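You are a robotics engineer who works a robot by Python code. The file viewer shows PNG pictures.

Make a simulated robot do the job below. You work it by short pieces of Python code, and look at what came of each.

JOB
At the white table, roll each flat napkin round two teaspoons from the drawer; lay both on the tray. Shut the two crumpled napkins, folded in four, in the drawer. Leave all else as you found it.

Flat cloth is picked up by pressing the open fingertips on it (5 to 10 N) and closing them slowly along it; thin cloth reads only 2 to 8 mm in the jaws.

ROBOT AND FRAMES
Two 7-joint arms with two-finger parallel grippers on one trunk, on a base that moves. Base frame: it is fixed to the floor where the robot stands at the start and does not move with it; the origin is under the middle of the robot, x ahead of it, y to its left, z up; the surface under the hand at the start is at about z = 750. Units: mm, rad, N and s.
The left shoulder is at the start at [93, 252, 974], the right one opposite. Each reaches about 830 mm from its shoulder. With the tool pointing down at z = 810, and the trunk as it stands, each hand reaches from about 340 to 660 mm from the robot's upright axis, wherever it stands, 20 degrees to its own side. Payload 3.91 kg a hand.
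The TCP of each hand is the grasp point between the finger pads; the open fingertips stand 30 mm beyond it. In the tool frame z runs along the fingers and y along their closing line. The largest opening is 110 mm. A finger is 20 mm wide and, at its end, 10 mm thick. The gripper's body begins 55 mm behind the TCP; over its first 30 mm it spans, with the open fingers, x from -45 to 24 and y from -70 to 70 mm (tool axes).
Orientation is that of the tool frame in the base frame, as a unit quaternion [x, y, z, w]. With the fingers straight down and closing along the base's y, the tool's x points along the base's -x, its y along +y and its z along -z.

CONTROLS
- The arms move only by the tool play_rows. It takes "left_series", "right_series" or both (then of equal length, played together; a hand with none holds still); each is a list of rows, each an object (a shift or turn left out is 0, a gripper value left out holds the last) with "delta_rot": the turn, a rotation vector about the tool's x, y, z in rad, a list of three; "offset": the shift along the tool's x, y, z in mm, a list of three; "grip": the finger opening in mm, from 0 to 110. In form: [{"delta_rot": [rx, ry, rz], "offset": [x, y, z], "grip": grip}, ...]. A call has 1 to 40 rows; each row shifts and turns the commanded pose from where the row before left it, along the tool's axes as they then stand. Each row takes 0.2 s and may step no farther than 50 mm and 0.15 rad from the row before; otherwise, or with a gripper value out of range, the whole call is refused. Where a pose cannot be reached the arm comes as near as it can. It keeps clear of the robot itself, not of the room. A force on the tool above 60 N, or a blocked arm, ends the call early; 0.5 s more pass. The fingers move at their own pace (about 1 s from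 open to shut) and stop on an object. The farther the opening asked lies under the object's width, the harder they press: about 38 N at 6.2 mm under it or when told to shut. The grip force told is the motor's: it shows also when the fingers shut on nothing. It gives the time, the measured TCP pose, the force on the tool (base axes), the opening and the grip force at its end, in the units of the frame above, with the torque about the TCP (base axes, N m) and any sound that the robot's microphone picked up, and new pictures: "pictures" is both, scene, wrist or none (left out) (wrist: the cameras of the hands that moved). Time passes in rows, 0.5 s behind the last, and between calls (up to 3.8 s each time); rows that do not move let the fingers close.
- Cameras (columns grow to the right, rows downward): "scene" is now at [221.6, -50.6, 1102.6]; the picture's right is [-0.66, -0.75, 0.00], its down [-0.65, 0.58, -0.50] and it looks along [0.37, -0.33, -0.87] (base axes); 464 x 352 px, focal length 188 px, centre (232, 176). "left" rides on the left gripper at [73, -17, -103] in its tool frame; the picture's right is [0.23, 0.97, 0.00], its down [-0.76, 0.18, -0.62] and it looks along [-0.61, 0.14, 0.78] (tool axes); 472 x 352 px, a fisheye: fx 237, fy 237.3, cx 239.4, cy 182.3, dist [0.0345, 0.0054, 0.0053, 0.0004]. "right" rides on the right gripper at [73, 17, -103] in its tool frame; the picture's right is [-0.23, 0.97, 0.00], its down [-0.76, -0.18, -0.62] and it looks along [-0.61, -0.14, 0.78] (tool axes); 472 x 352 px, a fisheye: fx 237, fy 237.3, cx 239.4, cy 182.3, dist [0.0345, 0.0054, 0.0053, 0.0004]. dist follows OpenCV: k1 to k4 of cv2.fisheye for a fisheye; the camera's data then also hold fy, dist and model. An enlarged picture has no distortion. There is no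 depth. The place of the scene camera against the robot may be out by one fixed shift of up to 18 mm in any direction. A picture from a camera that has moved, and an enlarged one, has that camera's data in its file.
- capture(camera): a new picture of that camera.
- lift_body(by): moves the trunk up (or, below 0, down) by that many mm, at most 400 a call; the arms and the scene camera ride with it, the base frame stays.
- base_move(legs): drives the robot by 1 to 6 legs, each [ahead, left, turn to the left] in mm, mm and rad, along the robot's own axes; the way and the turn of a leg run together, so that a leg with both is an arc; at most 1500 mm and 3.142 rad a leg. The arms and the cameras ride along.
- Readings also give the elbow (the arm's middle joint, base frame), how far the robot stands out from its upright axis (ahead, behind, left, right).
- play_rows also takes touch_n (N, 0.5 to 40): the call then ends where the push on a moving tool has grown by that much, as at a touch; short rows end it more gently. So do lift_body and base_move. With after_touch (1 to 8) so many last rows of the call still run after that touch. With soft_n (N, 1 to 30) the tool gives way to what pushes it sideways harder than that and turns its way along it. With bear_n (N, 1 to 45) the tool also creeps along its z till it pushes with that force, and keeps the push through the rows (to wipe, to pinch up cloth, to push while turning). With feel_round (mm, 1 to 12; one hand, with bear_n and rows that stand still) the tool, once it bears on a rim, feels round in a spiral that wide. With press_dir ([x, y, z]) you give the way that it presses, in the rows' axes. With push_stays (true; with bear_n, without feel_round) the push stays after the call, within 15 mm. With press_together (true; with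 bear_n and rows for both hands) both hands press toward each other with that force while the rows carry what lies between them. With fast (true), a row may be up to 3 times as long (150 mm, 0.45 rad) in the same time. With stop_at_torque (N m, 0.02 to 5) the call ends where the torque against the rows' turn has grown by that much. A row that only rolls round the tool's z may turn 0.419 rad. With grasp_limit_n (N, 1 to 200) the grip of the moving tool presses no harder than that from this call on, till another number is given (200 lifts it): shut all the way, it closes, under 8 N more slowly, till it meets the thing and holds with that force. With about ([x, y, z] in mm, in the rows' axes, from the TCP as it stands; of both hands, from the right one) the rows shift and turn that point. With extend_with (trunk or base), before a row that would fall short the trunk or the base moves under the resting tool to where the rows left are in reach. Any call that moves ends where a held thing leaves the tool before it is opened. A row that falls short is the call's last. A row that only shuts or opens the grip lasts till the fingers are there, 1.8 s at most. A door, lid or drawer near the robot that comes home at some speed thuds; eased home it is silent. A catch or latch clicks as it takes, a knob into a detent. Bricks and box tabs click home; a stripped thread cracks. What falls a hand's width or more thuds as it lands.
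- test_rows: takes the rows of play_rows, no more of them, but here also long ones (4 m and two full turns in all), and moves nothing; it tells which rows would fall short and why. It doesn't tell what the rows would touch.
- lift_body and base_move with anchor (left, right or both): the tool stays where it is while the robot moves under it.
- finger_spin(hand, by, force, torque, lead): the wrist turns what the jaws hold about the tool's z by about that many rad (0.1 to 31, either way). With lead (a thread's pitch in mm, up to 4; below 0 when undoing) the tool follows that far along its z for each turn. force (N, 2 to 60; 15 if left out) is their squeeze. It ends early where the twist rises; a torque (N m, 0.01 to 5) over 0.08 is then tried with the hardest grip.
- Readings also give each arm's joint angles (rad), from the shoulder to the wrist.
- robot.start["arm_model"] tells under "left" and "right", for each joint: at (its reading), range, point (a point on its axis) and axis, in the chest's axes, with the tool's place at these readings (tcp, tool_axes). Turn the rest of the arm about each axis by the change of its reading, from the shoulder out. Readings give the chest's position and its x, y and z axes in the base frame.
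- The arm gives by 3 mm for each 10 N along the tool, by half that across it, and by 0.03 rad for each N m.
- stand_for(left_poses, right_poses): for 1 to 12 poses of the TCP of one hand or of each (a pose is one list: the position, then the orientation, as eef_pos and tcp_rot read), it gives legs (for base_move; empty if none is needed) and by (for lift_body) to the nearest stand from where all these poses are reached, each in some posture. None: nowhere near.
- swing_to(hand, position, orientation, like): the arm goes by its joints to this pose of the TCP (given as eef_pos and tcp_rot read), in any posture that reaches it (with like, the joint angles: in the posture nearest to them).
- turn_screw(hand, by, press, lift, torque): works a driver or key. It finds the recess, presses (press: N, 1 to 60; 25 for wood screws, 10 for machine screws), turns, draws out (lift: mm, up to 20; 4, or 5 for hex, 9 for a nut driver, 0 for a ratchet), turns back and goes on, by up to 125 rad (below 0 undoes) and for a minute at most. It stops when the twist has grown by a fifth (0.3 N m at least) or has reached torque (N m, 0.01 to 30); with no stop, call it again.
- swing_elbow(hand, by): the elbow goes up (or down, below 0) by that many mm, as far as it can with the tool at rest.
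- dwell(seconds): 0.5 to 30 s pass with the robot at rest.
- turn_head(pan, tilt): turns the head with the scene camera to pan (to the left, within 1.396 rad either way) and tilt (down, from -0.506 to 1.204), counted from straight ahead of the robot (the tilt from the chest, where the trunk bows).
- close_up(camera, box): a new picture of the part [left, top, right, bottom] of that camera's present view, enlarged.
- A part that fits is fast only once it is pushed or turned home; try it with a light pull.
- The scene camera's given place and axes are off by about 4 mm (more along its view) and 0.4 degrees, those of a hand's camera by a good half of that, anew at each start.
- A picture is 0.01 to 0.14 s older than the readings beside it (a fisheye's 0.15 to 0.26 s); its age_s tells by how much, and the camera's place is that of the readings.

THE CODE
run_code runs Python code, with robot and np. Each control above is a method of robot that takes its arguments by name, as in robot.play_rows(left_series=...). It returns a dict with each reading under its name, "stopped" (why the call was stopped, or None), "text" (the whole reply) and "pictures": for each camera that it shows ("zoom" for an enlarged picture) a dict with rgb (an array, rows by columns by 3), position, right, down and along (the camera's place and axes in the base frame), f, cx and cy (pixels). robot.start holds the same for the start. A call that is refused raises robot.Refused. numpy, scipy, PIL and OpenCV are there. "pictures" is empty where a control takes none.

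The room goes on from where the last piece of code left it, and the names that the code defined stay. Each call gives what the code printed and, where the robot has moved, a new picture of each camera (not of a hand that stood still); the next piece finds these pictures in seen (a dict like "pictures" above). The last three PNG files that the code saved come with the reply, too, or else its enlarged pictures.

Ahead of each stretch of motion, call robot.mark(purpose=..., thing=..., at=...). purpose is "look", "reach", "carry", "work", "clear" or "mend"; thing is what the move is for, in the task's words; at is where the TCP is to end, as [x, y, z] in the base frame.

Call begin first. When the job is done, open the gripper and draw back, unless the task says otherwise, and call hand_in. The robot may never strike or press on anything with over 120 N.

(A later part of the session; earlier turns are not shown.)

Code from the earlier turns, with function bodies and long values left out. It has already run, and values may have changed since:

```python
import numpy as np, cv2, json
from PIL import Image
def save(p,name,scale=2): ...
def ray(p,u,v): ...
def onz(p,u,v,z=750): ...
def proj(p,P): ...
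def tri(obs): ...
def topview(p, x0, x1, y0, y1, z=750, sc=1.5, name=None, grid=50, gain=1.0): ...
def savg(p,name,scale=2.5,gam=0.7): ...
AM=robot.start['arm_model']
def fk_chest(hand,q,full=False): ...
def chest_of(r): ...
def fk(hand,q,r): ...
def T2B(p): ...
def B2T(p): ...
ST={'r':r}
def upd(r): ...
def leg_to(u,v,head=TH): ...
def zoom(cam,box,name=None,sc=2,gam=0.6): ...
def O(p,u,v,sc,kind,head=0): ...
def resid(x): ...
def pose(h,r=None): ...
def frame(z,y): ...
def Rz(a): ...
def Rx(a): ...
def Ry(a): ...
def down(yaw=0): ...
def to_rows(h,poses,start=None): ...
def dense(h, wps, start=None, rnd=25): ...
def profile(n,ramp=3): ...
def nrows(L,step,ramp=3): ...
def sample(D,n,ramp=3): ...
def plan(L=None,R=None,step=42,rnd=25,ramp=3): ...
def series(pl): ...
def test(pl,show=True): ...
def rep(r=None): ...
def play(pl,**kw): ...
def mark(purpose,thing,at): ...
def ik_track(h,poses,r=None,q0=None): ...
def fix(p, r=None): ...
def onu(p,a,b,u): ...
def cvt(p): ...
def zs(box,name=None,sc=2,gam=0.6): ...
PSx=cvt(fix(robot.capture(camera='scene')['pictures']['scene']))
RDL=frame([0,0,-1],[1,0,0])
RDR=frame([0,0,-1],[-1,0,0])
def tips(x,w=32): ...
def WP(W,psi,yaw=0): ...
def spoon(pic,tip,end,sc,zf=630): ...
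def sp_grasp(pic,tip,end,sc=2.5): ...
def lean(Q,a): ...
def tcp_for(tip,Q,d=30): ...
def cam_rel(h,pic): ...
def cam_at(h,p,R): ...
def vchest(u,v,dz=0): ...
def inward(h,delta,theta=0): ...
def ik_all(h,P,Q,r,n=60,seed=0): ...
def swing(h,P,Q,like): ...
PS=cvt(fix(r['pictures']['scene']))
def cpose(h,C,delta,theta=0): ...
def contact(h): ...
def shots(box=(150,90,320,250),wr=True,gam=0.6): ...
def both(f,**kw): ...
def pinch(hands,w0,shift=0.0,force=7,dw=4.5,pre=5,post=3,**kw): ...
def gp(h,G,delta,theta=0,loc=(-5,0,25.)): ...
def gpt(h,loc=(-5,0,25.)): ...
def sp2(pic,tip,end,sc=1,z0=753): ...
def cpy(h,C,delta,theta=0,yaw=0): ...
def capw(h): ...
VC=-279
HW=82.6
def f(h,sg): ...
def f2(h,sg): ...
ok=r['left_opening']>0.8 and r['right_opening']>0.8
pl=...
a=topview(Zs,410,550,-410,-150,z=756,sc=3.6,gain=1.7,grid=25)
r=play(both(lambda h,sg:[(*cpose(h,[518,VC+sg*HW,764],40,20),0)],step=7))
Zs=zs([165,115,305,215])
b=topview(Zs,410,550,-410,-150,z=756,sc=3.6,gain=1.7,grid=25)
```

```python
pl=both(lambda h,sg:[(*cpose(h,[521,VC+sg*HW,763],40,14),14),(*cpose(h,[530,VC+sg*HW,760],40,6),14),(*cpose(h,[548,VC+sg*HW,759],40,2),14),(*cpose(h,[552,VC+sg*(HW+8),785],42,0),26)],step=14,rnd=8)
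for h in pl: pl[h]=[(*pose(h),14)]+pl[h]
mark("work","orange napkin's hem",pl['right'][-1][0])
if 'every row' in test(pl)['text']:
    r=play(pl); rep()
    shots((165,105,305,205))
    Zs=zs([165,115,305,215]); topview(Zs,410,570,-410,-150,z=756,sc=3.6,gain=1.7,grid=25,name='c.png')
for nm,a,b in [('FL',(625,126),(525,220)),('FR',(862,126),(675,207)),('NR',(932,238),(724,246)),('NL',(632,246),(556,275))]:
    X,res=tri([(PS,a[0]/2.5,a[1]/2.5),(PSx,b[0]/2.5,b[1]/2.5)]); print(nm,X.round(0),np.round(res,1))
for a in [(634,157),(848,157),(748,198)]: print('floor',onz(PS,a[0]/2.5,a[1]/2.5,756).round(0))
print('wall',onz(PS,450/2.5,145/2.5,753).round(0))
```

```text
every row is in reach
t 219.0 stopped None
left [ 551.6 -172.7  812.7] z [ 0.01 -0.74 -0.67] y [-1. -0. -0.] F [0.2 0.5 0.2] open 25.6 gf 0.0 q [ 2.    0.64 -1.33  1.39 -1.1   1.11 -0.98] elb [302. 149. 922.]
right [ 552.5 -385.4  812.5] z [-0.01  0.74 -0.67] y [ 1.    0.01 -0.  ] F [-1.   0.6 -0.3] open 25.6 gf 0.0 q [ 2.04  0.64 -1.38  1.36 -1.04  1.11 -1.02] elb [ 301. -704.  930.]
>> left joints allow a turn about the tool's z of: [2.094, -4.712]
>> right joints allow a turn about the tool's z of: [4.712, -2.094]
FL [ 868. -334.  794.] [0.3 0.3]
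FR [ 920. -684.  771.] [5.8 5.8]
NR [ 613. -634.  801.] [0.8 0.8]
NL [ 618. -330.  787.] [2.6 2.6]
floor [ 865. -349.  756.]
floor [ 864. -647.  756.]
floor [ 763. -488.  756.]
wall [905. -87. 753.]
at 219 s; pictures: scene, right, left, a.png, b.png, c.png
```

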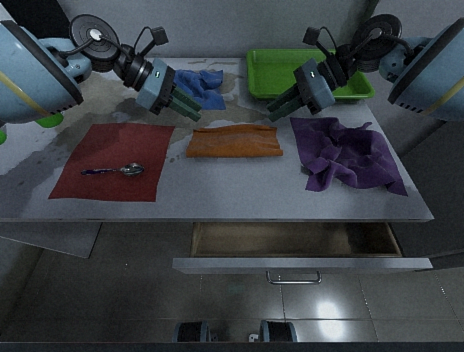

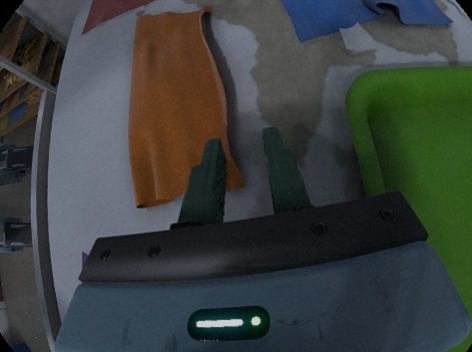

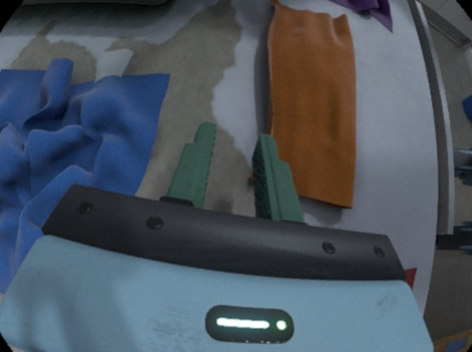

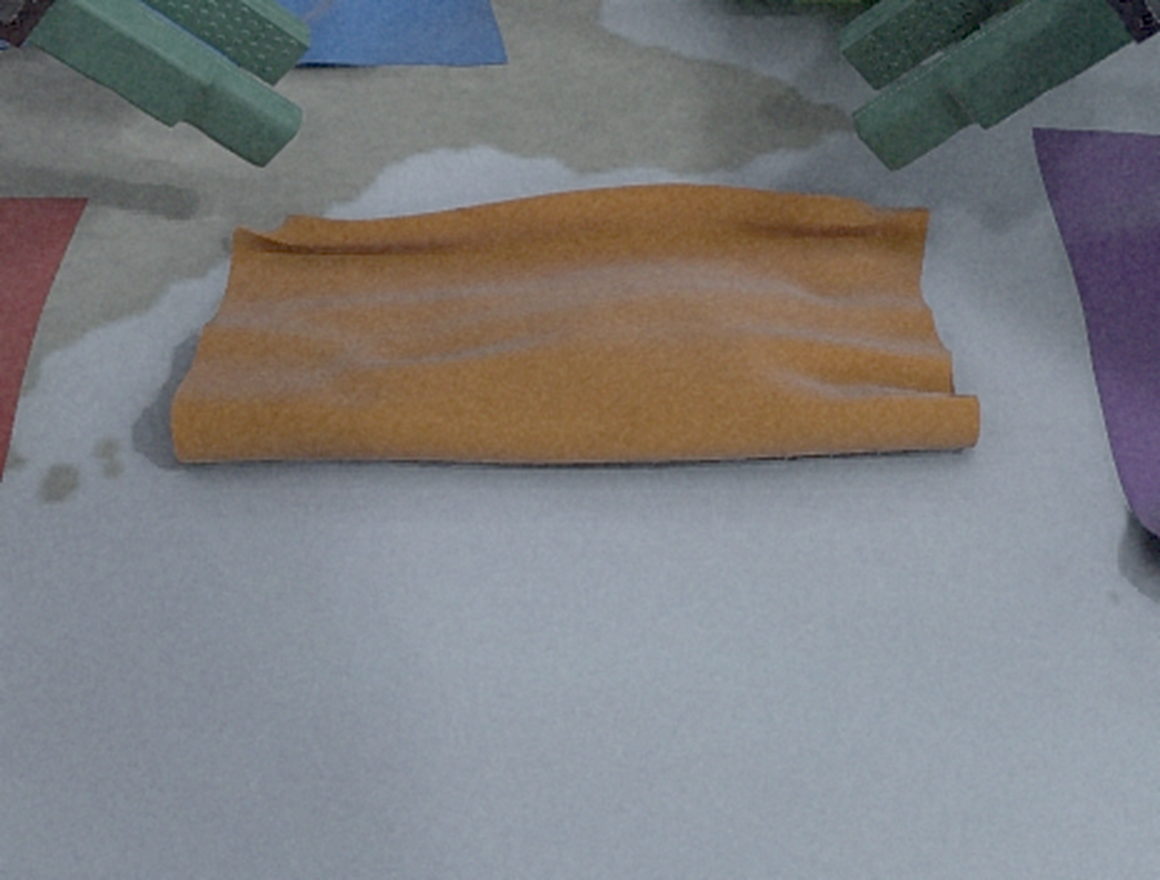

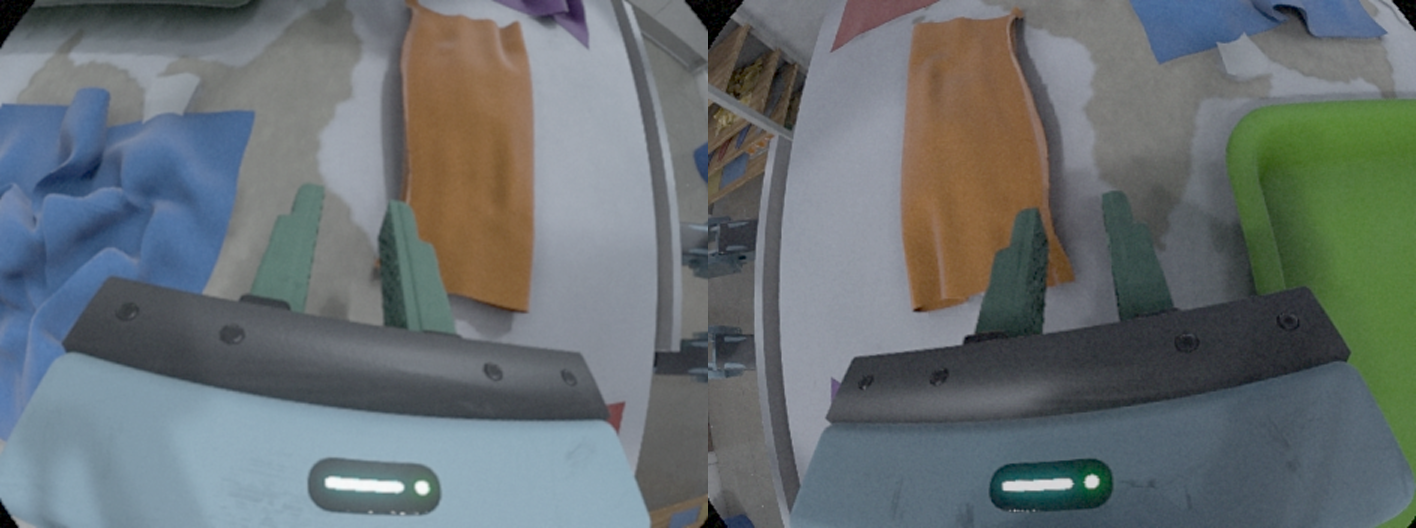

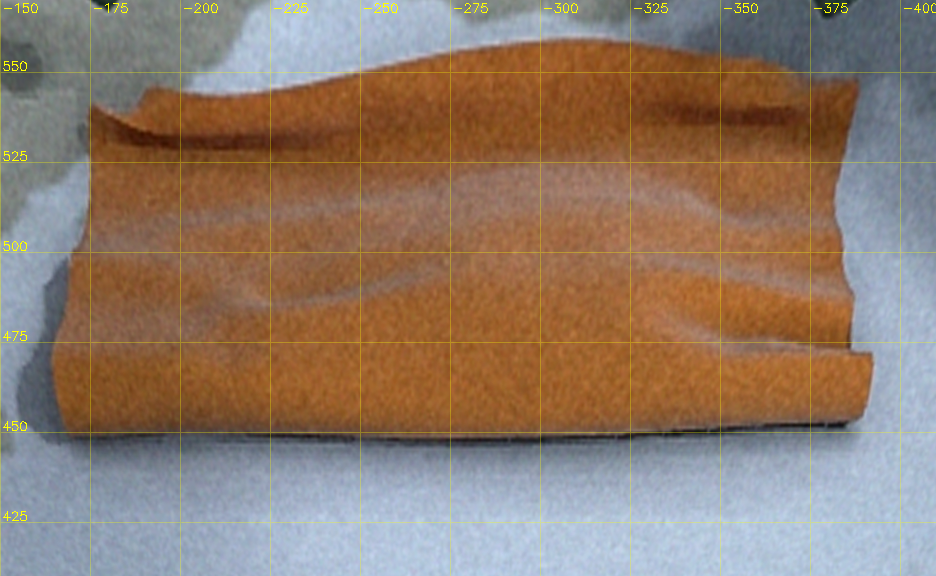

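```python
rep()
```

```text
t 219.0 stopped None
left [ 551.6 -172.7  812.7] z [ 0.01 -0.74 -0.67] y [-1. -0. -0.] F [0.2 0.5 0.2] open 25.6 gf 0.0 q [ 2.    0.64 -1.33  1.39 -1.1   1.11 -0.98] elb [302. 149. 922.]
right [ 552.5 -385.4  812.5] z [-0.01  0.74 -0.67] y [ 1.    0.01 -0.  ] F [-1.   0.6 -0.3] open 25.6 gf 0.0 q [ 2.04  0.64 -1.38  1.36 -1.04  1.11 -1.02] elb [ 301. -704.  930.]
>> left joints allow a turn about the tool's z of: [2.094, -4.712]
>> right joints allow a turn about the tool's z of: [4.712, -2.094]
at 219 s; pictures: none, as the robot has not moved
```

```python
sc=robot.capture(camera='scene')['pictures']['scene']
savg(sc,'c.png',2,0.6)
z=shots((170,90,300,200))
```

```text
at 219 s; pictures: c.png, a.png, b.png
```

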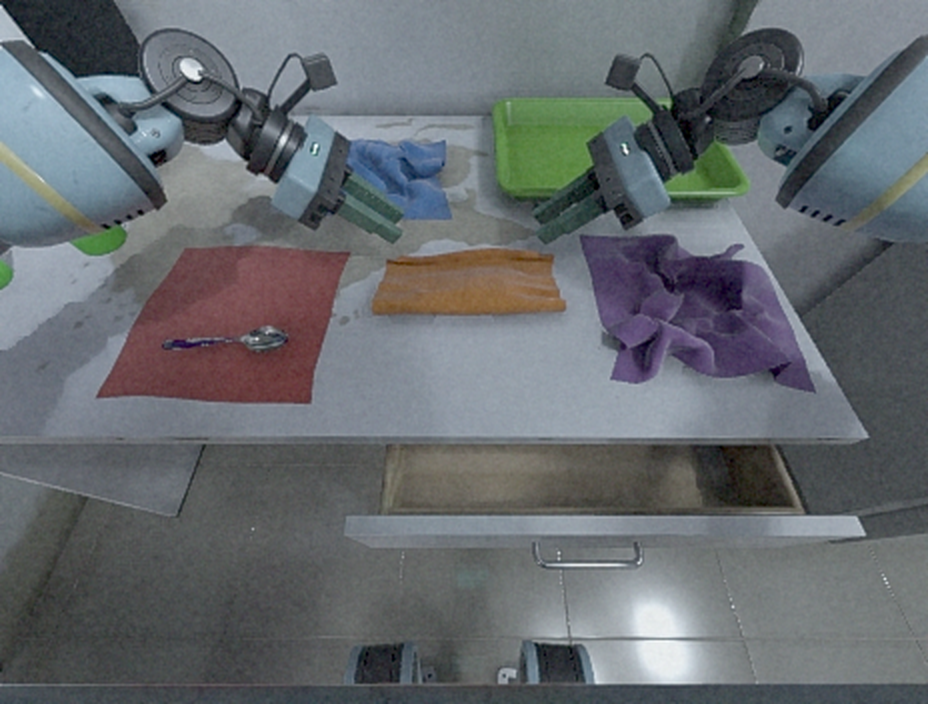

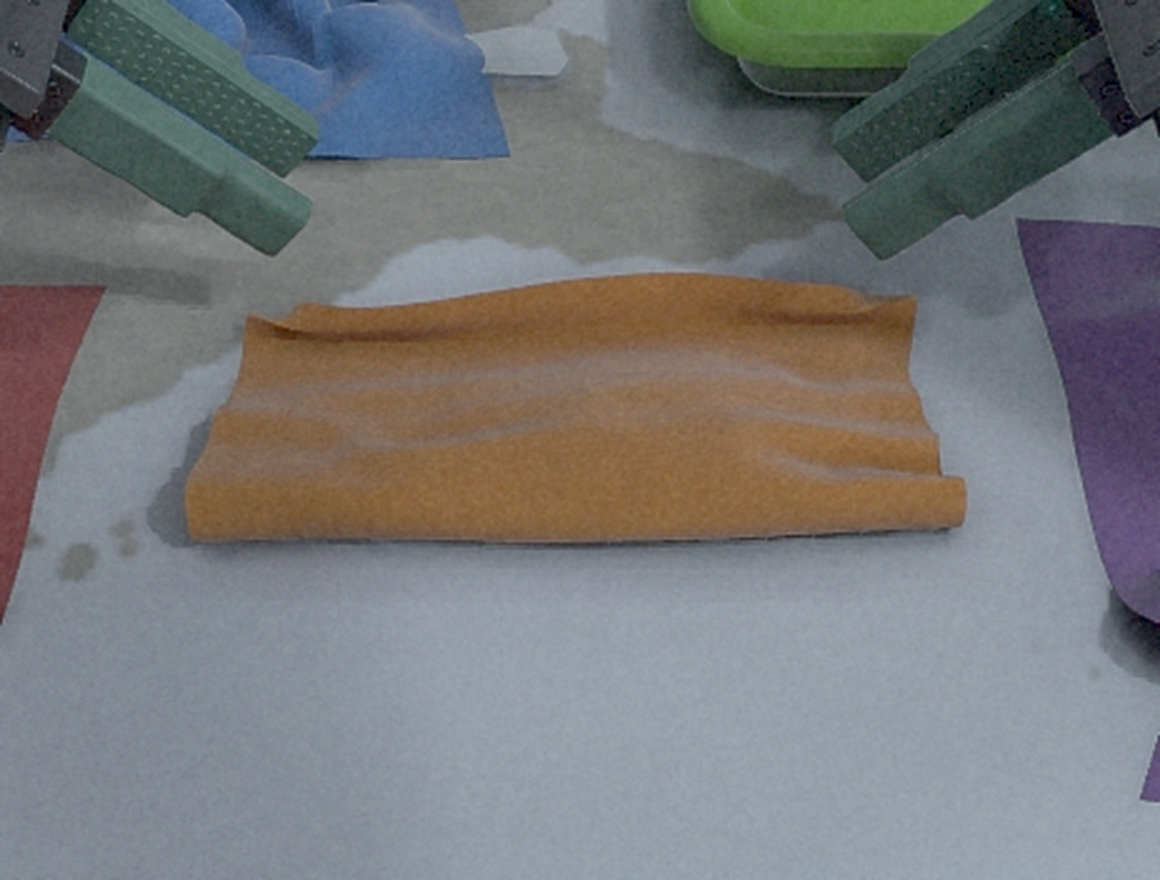

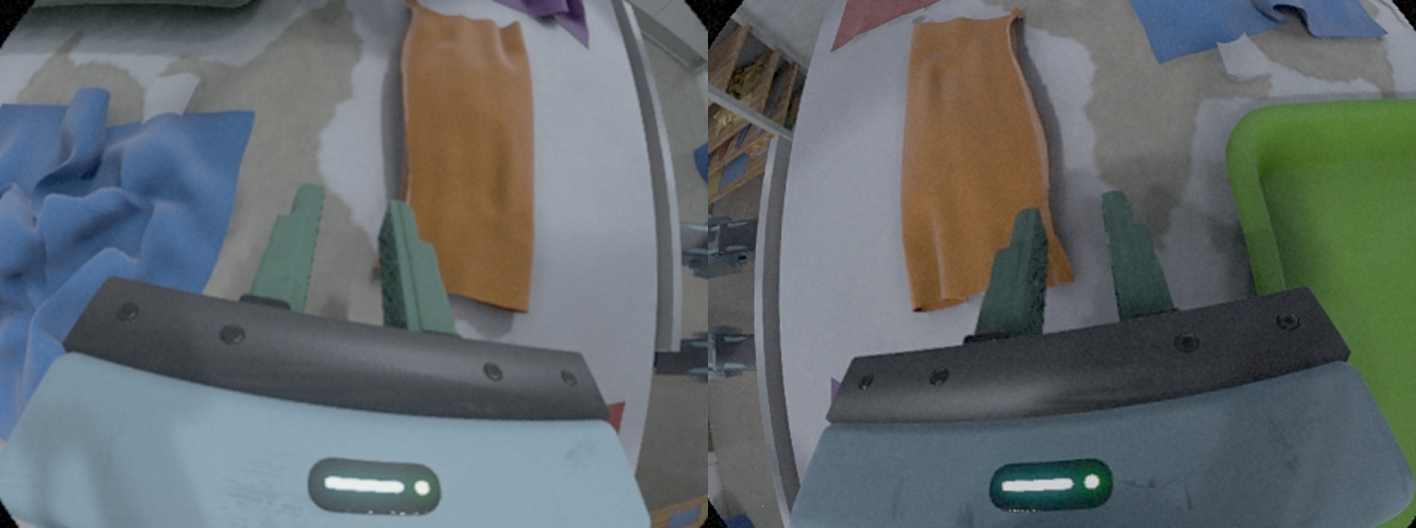

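```python
print(ST['r']['text'])
print(RDL.round(2), RDR.round(2))
Qv=inward('right',90)
print(Qv.round(2))
pl=plan(L=[((520,-130,860),inward('left',44),None),((420,-20,890),inward('left',45),24)],
        R=[((530,-365,845),inward('right',55),64),((471,-297,840),Qv,64)],step=42,rnd=30)
print(len(pl['left'])); test(pl)
# carry test
def leanb(Q,a): return Ry(np.radians(-a))@Q
print((leanb(Qv,30))[:,2])
wp=[((471,-297,788),Qv,None),((471,-297,860),Qv,None)]
for f in np.linspace(0,1,7)[1:]:
    wp.append((np.array([471,-297,885])*(1-f)+np.array([790,-467,875])*f, leanb(Rz(-np.pi*f)@Qv,35*f**2),None))
wp.append(((790,-467,830),leanb(Rz(-np.pi)@Qv,35),None))
wp.append(((745,-467,790),leanb(Rz(-np.pi)@Qv,25),None))
q=ik_track('right',pl['right'])[-1][0]
poses=sample(dense('right',wp,start=(np.array([471,-297,840.]),Qv)),50)
for u0 in (-72,-30):
    out=ik_track('right',poses,r=vchest(u0,-274),q0=q)
    print(u0,[round(o[1],3) for o in out][::3]); print(np.round([o[0] for o in out][::7],2))
print(np.array(AM['right']['range']).round(2))
```

```text
t: 219.0
left_eef_pos: [512.8, -266.6, 812.7]
left_tcp_rot: [-0.588, 0.7, -0.262, -0.309]
left_wrist_force: [0.3, 0.5, 0.2]
left_wrist_torque: [-0.02, 0.01, -0.03]
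left_opening: 25.6
left_grasp_force: 0.0
left_joint angles: [2.005, 0.639, -1.332, 1.388, -1.096, 1.114, -0.979]
left_elbow: [323.1, 93.9, 921.8]
right_eef_pos: [476.5, -476.2, 812.5]
right_tcp_rot: [0.699, 0.589, 0.309, -0.262]
right_wrist_force: [-0.9, 0.8, -0.3]
right_wrist_torque: [-0.03, -0.1, -0.1]
right_opening: 25.6
right_grasp_force: 0.0
right_joint angles: [2.037, 0.635, -1.382, 1.365, -1.045, 1.11, -1.018]
right_elbow: [173.0, -746.1, 930.0]
left joints allow a turn about the tool's z of: [2.094, -4.712]
right joints allow a turn about the tool's z of: [4.712, -2.094]
trunk travel left (down, up): [-234.0, 281.0]
robot x, y, heading: [-119.3, -256.9, -0.176]
stands out: [680.0, 320.0, 500.0, 500.0]
chest position: [-44.2, -273.5, 987.6]
chest axes: [[0.7853, -0.1414, -0.6028], [0.1772, 0.9842, 0.0], [0.5932, -0.1068, 0.7979]]
head pan, tilt: [-0.002, 1.002]
[[-0.  1.  0.]
 [ 1.  0.  0.]
 [ 0.  0. -1.]] [[-0. -1.  0.]
 [-1.  0.  0.]
 [-0.  0. -1.]]
[[ 0.  1.  0.]
 [ 1.  0.  0.]
 [ 0.  0. -1.]]
10
every row is in reach
[ 5.00000000e-01  6.12323400e-17 -8.66025404e-01]
-72 [np.float64(0.0), np.float64(0.001), np.float64(0.001), np.float64(0.001), np.float64(0.001), np.float64(0.001), np.float64(0.001), np.float64(0.001), np.float64(0.001), np.float64(0.001), np.float64(0.001), np.float64(0.001), np.float64(0.004), np.float64(0.045), np.float64(0.079), np.float64(0.101), np.float64(0.209)]
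[[ 2.44  0.24 -1.72  1.51 -1.35  1.49 -0.33]
 [ 2.49  0.25 -1.71  1.43 -1.3   1.54 -0.22]
 [ 2.51  0.23 -1.75  1.21 -1.29  1.54  0.14]
 [ 2.5   0.19 -1.81  0.99 -1.32  1.49  0.52]
 [ 2.46  0.14 -1.84  0.74 -1.35  1.4   0.9 ]
 [ 2.39  0.01 -1.85  0.34 -1.36  1.28  1.21]
 [ 2.32 -0.06 -1.87  0.08 -1.31  1.1   1.57]
 [ 2.23 -0.01 -1.92  0.19 -1.31  1.09  1.78]]
-30 [np.float64(0.0), np.float64(0.001), np.float64(0.001), np.float64(0.001), np.float64(0.0), np.float64(0.0), np.float64(0.001), np.float64(0.001), np.float64(0.001), np.float64(0.001), np.float64(0.001), np.float64(0.001), np.float64(0.001), np.float64(0.001), np.float64(0.001), np.float64(0.0), np.float64(0.0)]
[[ 2.46  0.29 -1.72  1.69 -1.35  1.47 -0.2 ]
 [ 2.52  0.3  -1.7   1.62 -1.29  1.52 -0.09]
 [ 2.55  0.31 -1.75  1.44 -1.29  1.52  0.28]
 [ 2.54  0.3  -1.81  1.26 -1.32  1.46  0.68]
 [ 2.53  0.28 -1.86  1.09 -1.37  1.37  1.1 ]
 [ 2.5   0.26 -1.9   0.93 -1.42  1.23  1.53]
 [ 2.44  0.23 -1.92  0.75 -1.48  1.04  1.97]
 [ 2.36  0.3  -1.96  0.88 -1.49  1.02  2.19]]
[[-1.15  2.97]
 [-0.4   2.57]
 [-2.57  2.57]
 [ 0.03  2.51]
 [-2.86  2.86]
 [-2.01  2.01]
 [-3.    3.  ]]
at 219 s; pictures: scene
```

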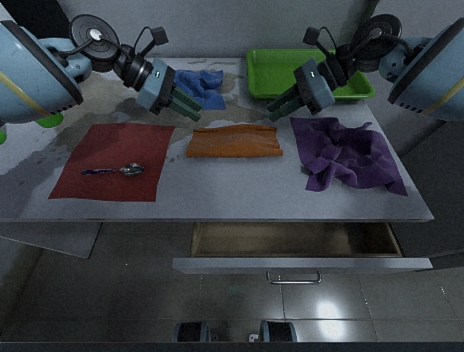

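```python
mark('reach','orange napkin roll',(471,-297,840))
pl=plan(L=[((510,-130,860),inward('left',44),None),((380,-30,890),inward('left',45),24)],
        R=[((515,-365,845),inward('right',55),64),((421,-297,840),Qv,64)],step=42,rnd=30)
assert 'every row' in test(pl)['text']
play(pl)
upd(robot.base_move(legs=[leg_to(-22,-274)])); rep()
print(B2T(list(ST['r']['robot x, y, heading'][:2])+[0]), ST['r']['robot x, y, heading'])
wr=capw('right'); savg(wr,'b.png',2,0.6)
topview(wr,400,600,-420,-140,z=765,sc=3.5,name='a.png',grid=20,gain=1.6)
```

```text
every row is in reach
t 222.7 stopped None
left [431.7 -29.6 890.3] z [-0.   -0.7  -0.71] y [-1.  0.  0.] F [0.6 0.8 0.2] open 25.6 gf 0.1 q [ 2.05  1.29 -1.22  2.04 -0.94  1.24 -0.87] elb [190. 287. 965.]
right [ 471.8 -297.4  839.2] z [ 0.01  0.   -1.  ] y [ 1.   -0.01  0.01] F [-0.5  0.   0. ] open 63.6 gf 0.1 q [ 2.49  0.28 -1.73  1.72 -1.33  1.45 -0.17] elb [ 388. -594. 1057.]
[ -21.35482081 -277.42474949    0.        ] [-69.6, -269.4, -0.179]
at 223 s; pictures: scene, right, left, b.png, a.png
```

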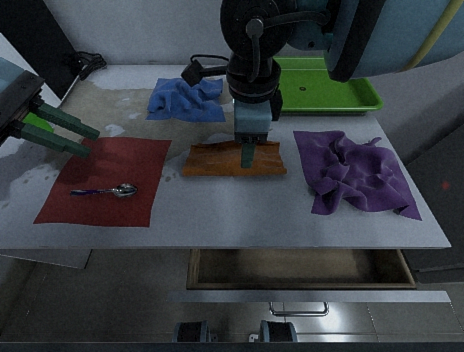

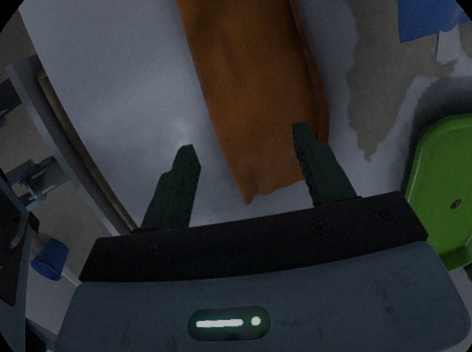

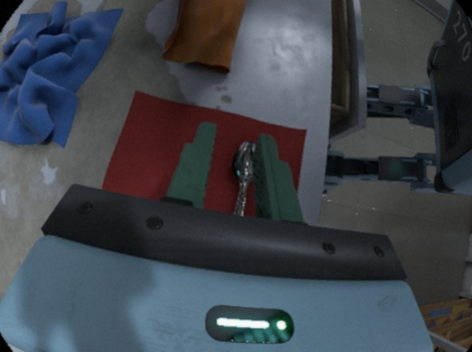

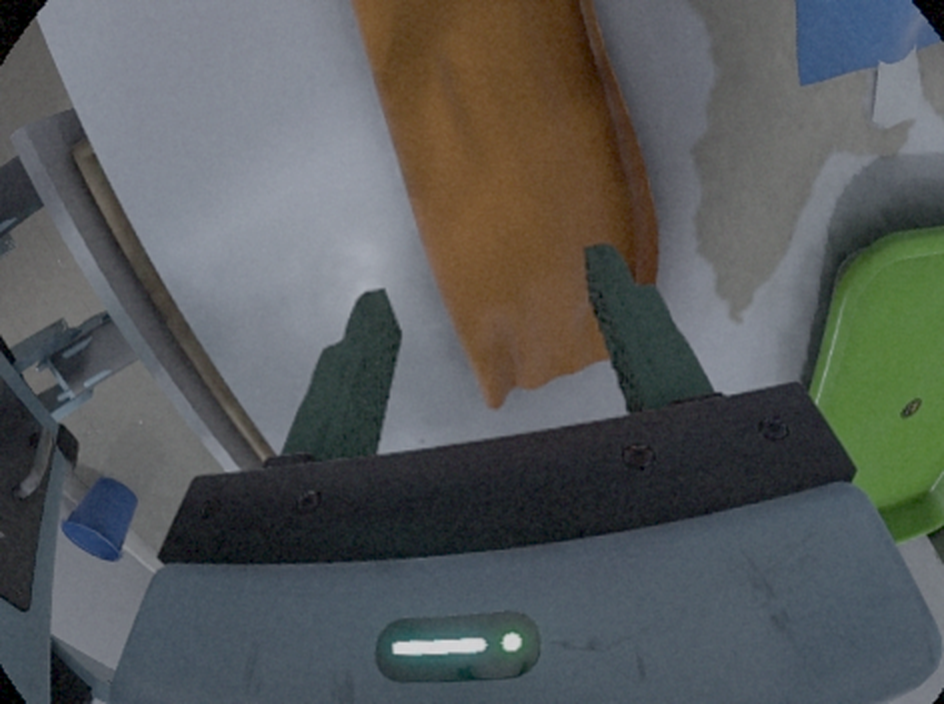

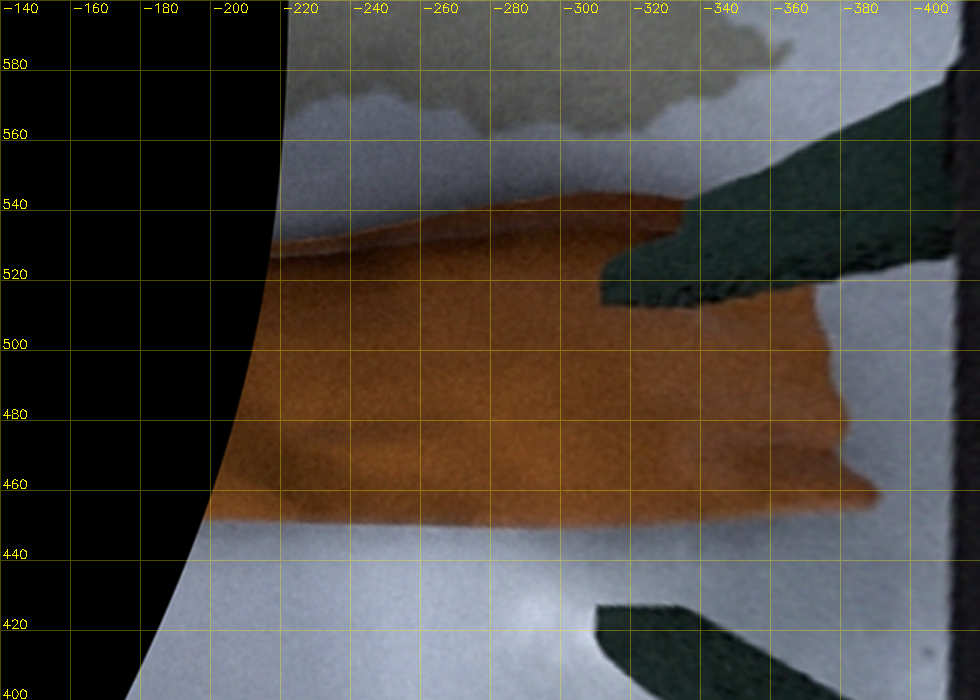

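```python
zl=cvt(zoom('left',[150,0,260,85],'a.png',2,0.5))
topview(zl,420,580,-330,-140,z=757,sc=4,name='b.png',grid=20,gain=2)
```

```text
at 223 s; pictures: a.png, b.png
```

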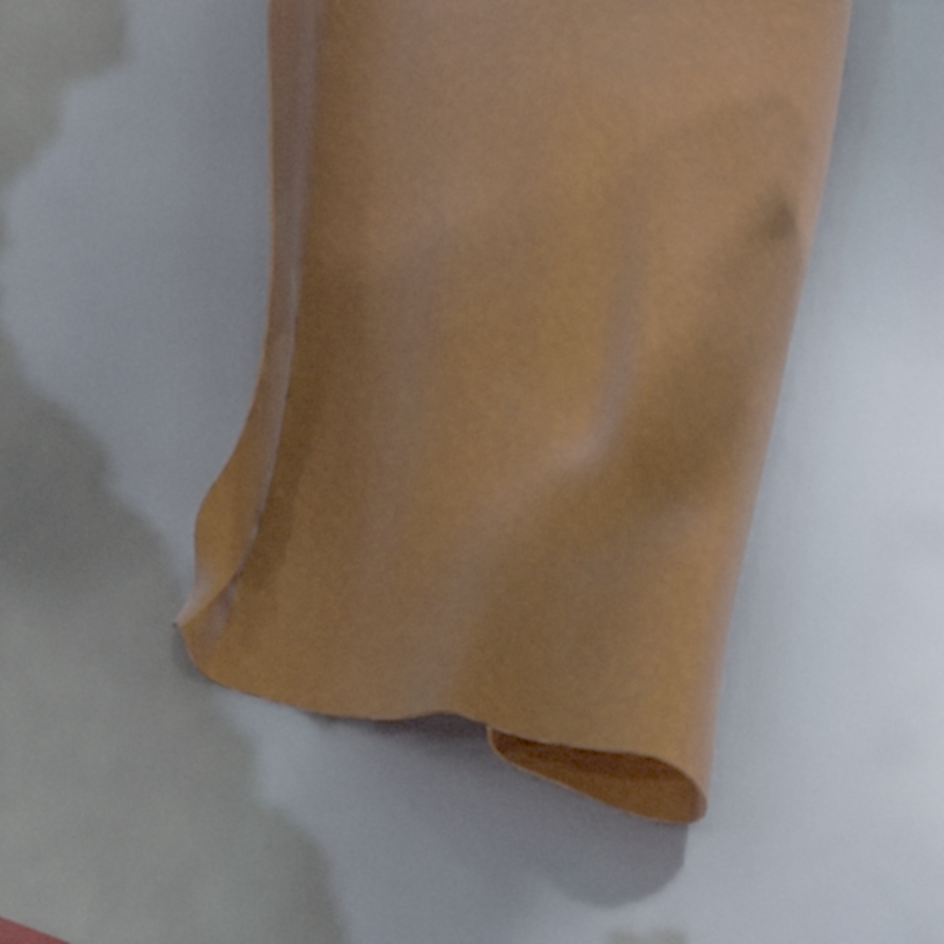

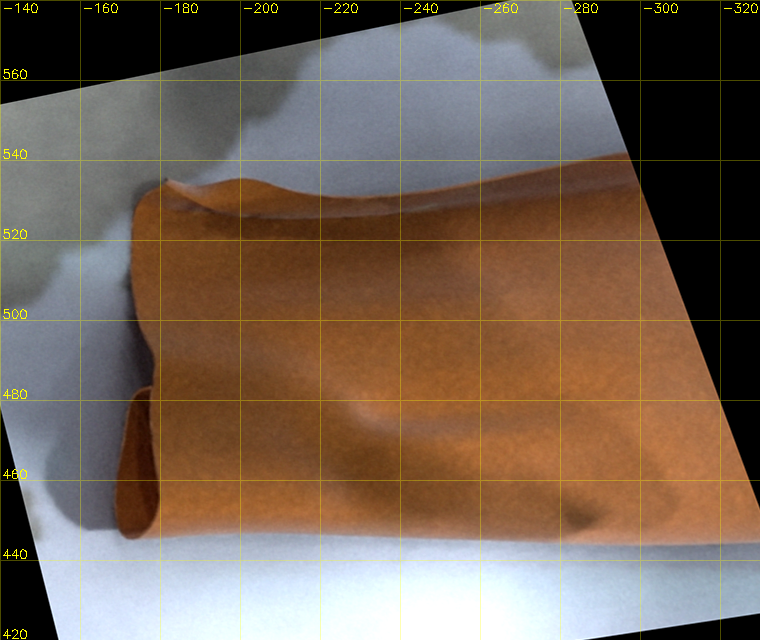

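```python
mark('reach','orange napkin roll',(470,-297,787))
play(plan(R=[((470,-297,806),Qv,64)],step=20))
play(plan(R=[((470,-297,786.5),Qv,64)],step=6,ramp=1),touch_n=4); rep()
zl=cvt(zoom('left',[140,0,270,95],'a.png',1.6,0.5))
wr=capw('right'); savg(wr,'b.png',2,0.5)
```

```text
t 224.8 stopped None
left [431.5 -29.6 890.6] z [-0.   -0.7  -0.71] y [-1.  0.  0.] F [ 0.3  0.7 -0.2] open 25.6 gf 0.0 q [ 2.05  1.29 -1.22  2.04 -0.94  1.24 -0.87] elb [190. 287. 965.]
right [ 469.9 -297.3  786.5] z [ 0. -0. -1.] y [ 1. -0.  0.] F [0.1 0.2 0.1] open 63.6 gf 0.1 q [ 2.4   0.27 -1.78  1.73 -1.42  1.39 -0.15] elb [ 394. -591. 1029.]
>> right joints allow a turn about the tool's z of: [3.491, -2.793]
at 225 s; pictures: scene, right, a.png, b.png
```

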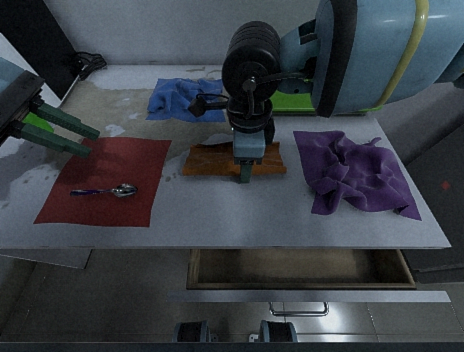

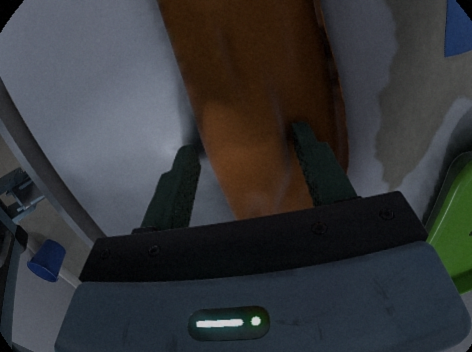

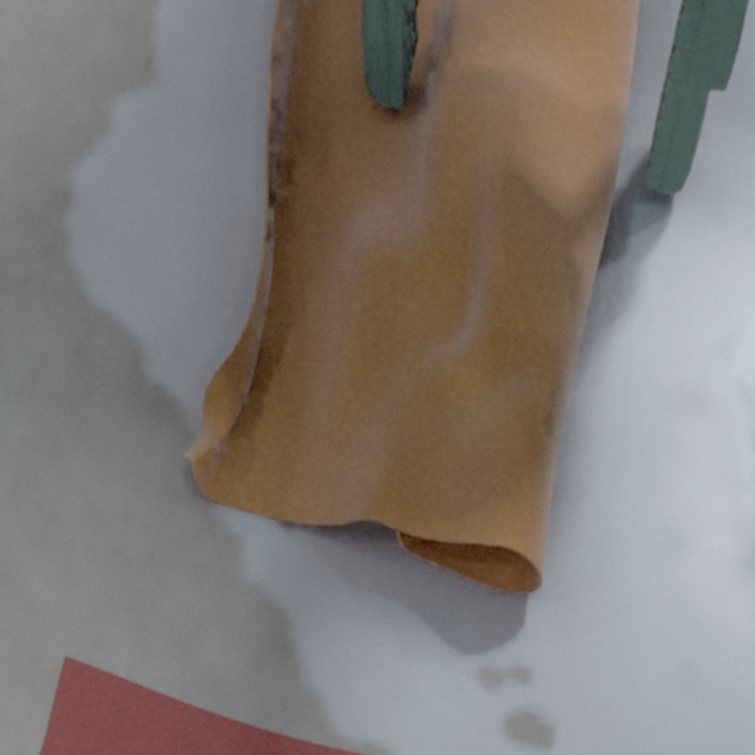

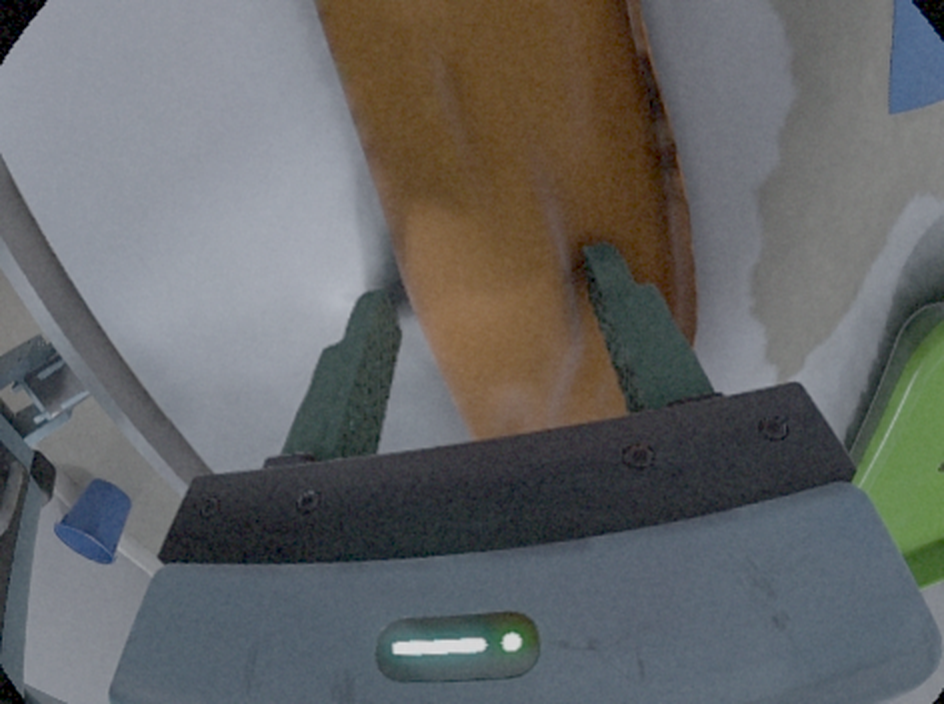

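```python
r=upd(robot.play_rows(right_series=[{'offset':[0,0,1.0]} for _ in range(6)]+[{'offset':[0,0,-1.2]}],touch_n=2,after_touch=1)); rep()
rows=[{'grip':float(g)} for g in (58,52,46,40,34,28,22,22,22)]
r=upd(robot.play_rows(right_series=rows,grasp_limit_n=14)); rep()
zl=cvt(zoom('left',[140,0,270,95],'a.png',1.6,0.5))
wr=capw('right'); savg(wr,'b.png',2,0.5)
```

```text
t 226.6 stopped None
left [431.5 -29.6 890.6] z [-0.   -0.7  -0.71] y [-1.  0.  0.] F [0.1 0.4 0. ] open 25.6 gf 0.1 q [ 2.05  1.29 -1.22  2.04 -0.94  1.24 -0.87] elb [190. 287. 965.]
right [ 470.  -297.1  785.3] z [ 0. -0. -1.] y [ 1. -0.  0.] F [-0.   0.2  0.1] open 63.6 gf 0.2 q [ 2.4   0.27 -1.78  1.73 -1.42  1.39 -0.15] elb [ 396. -591. 1028.]
>> right joints allow a turn about the tool's z of: [3.491, -2.793]
>> a touch in row 4; it went on from row 7
t 235.5 stopped None
left [431.5 -29.6 890.6] z [-0.   -0.7  -0.71] y [-1.  0.  0.] F [ 0.   0.5 -0.1] open 25.6 gf 0.0 q [ 2.05  1.29 -1.22  2.04 -0.94  1.24 -0.87] elb [190. 287. 965.]
right [ 470.1 -297.1  785.6] z [ 0. -0. -1.] y [ 1. -0.  0.] F [-0.1  0.1  0.2] open 20.2 gf 0.3 q [ 2.4   0.27 -1.78  1.73 -1.42  1.39 -0.15] elb [ 394. -591. 1028.]
>> right joints allow a turn about the tool's z of: [3.491, -2.793]
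at 236 s; pictures: scene, right, a.png, b.png
```

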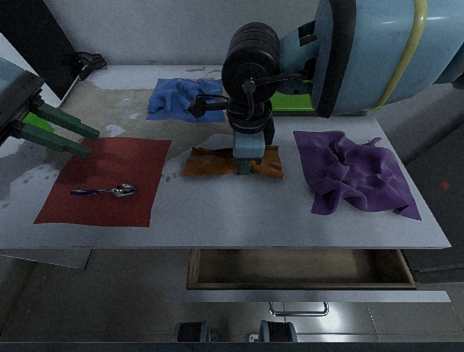

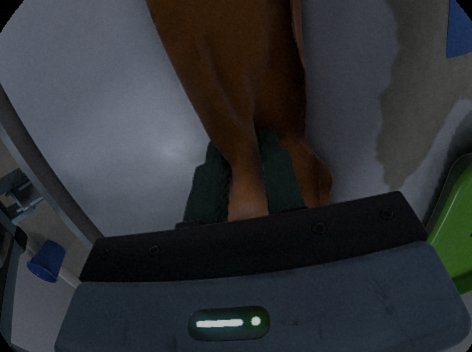

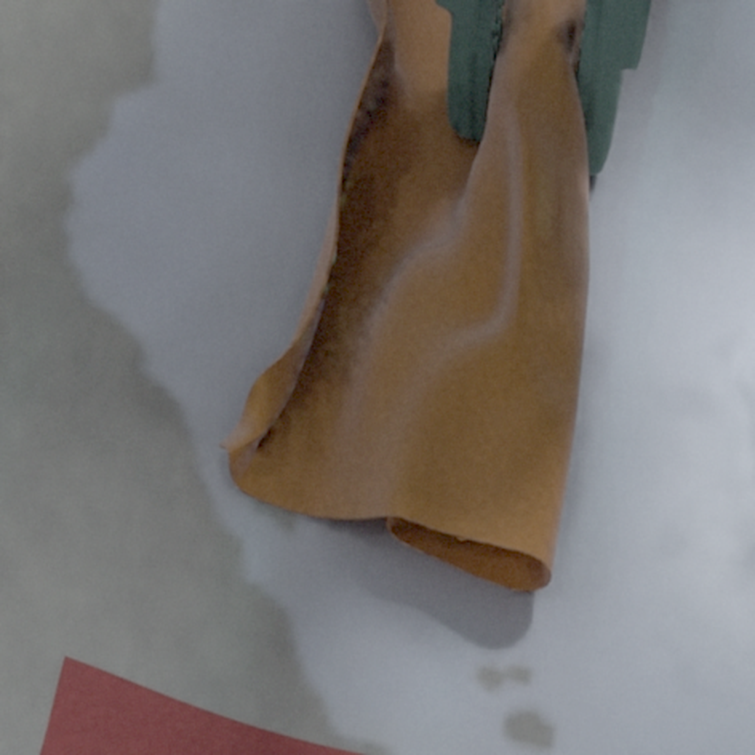

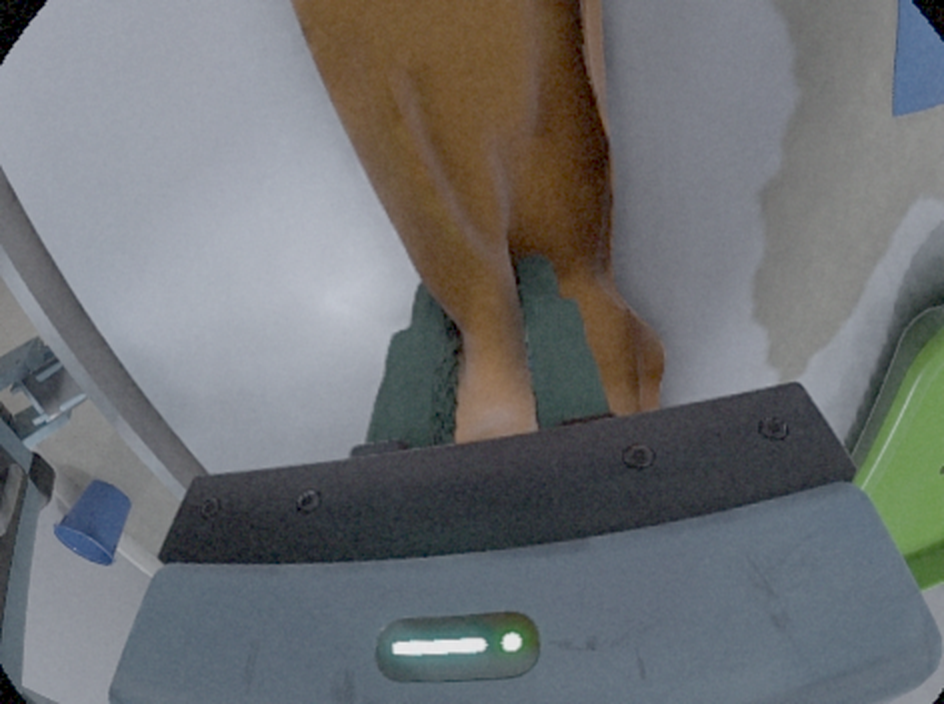

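```python
z=zs([170,120,300,200],'a.png',2.5,0.5)
zr=cvt(zoom('right',[170,90,340,230],'b.png',2,0.45))
```

```text
at 236 s; pictures: a.png, b.png
```

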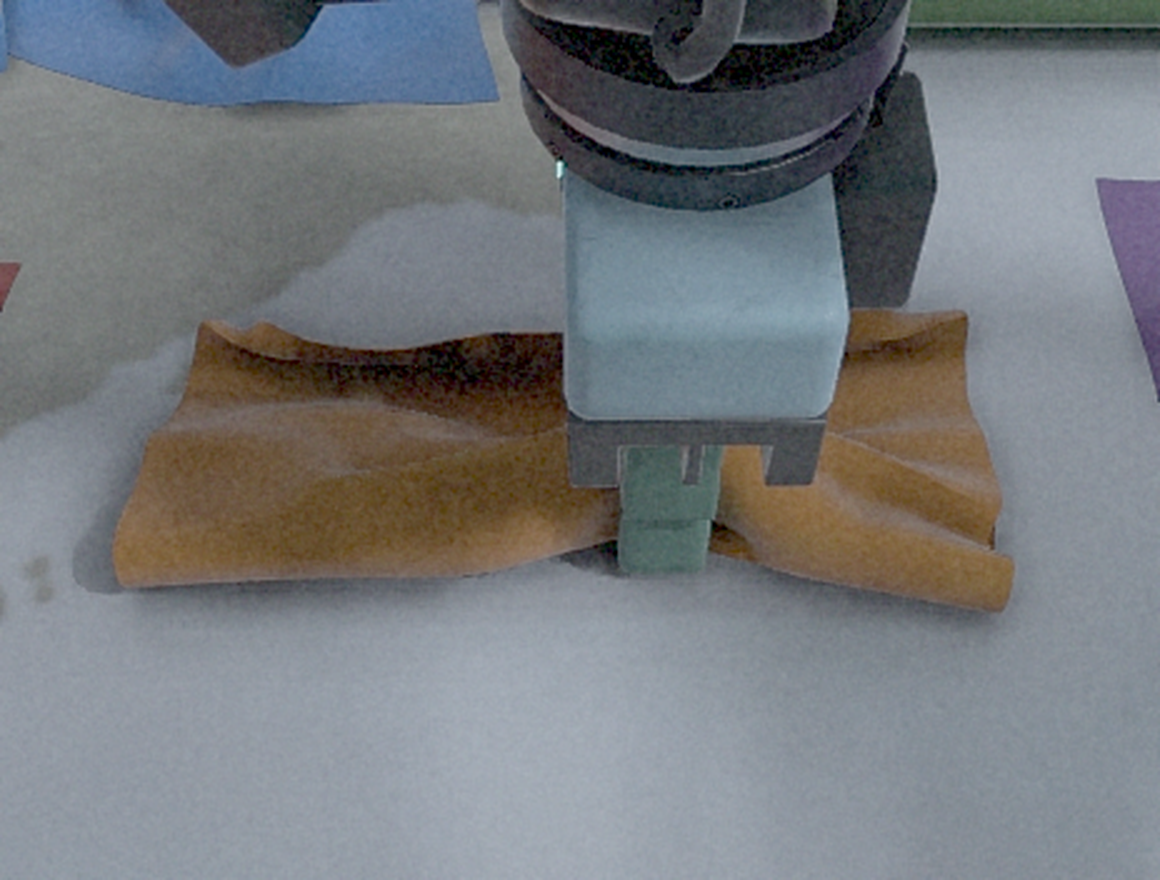

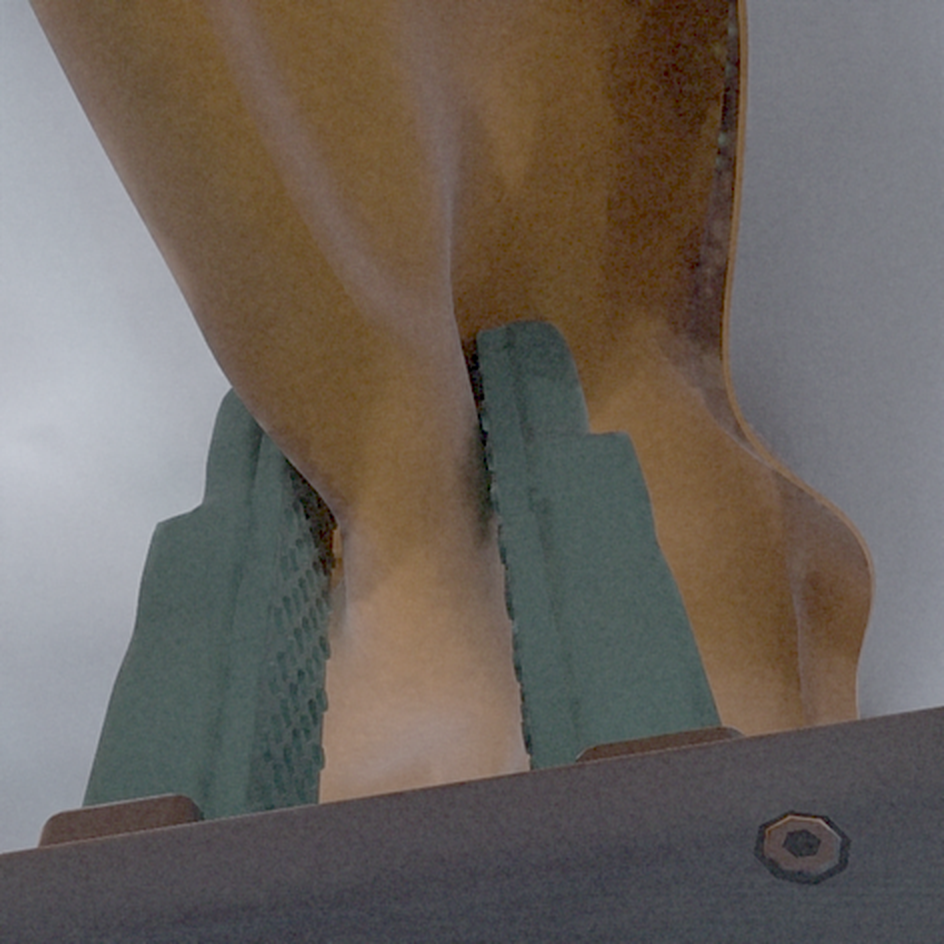

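```python
r=upd(robot.play_rows(right_series=[{'grip':0.0}],grasp_limit_n=14)); rep()
z=zs([170,120,300,200],'a.png',2,0.5)
zr=cvt(zoom('right',[130,20,360,230],'b.png',2,0.45))
zl=cvt(zoom('left',[140,0,270,95],'c.png',1.6,0.5))
```

```text
t 236.4 stopped None
left [431.4 -29.5 890.6] z [-0.   -0.7  -0.71] y [-1.  0.  0.] F [-0.1  0.6 -0.2] open 25.6 gf 0.1 q [ 2.05  1.29 -1.22  2.04 -0.94  1.24 -0.87] elb [190. 287. 965.]
right [ 469.6 -296.9  786.8] z [ 0. -0. -1.] y [ 1. -0.  0.] F [-0.2  0.3  2.6] open 16.0 gf 11.5 q [ 2.4   0.27 -1.78  1.73 -1.42  1.39 -0.15] elb [ 395. -591. 1029.]
>> right joints allow a turn about the tool's z of: [3.491, -2.793]
at 236 s; pictures: scene, right, a.png, b.png, c.png
```

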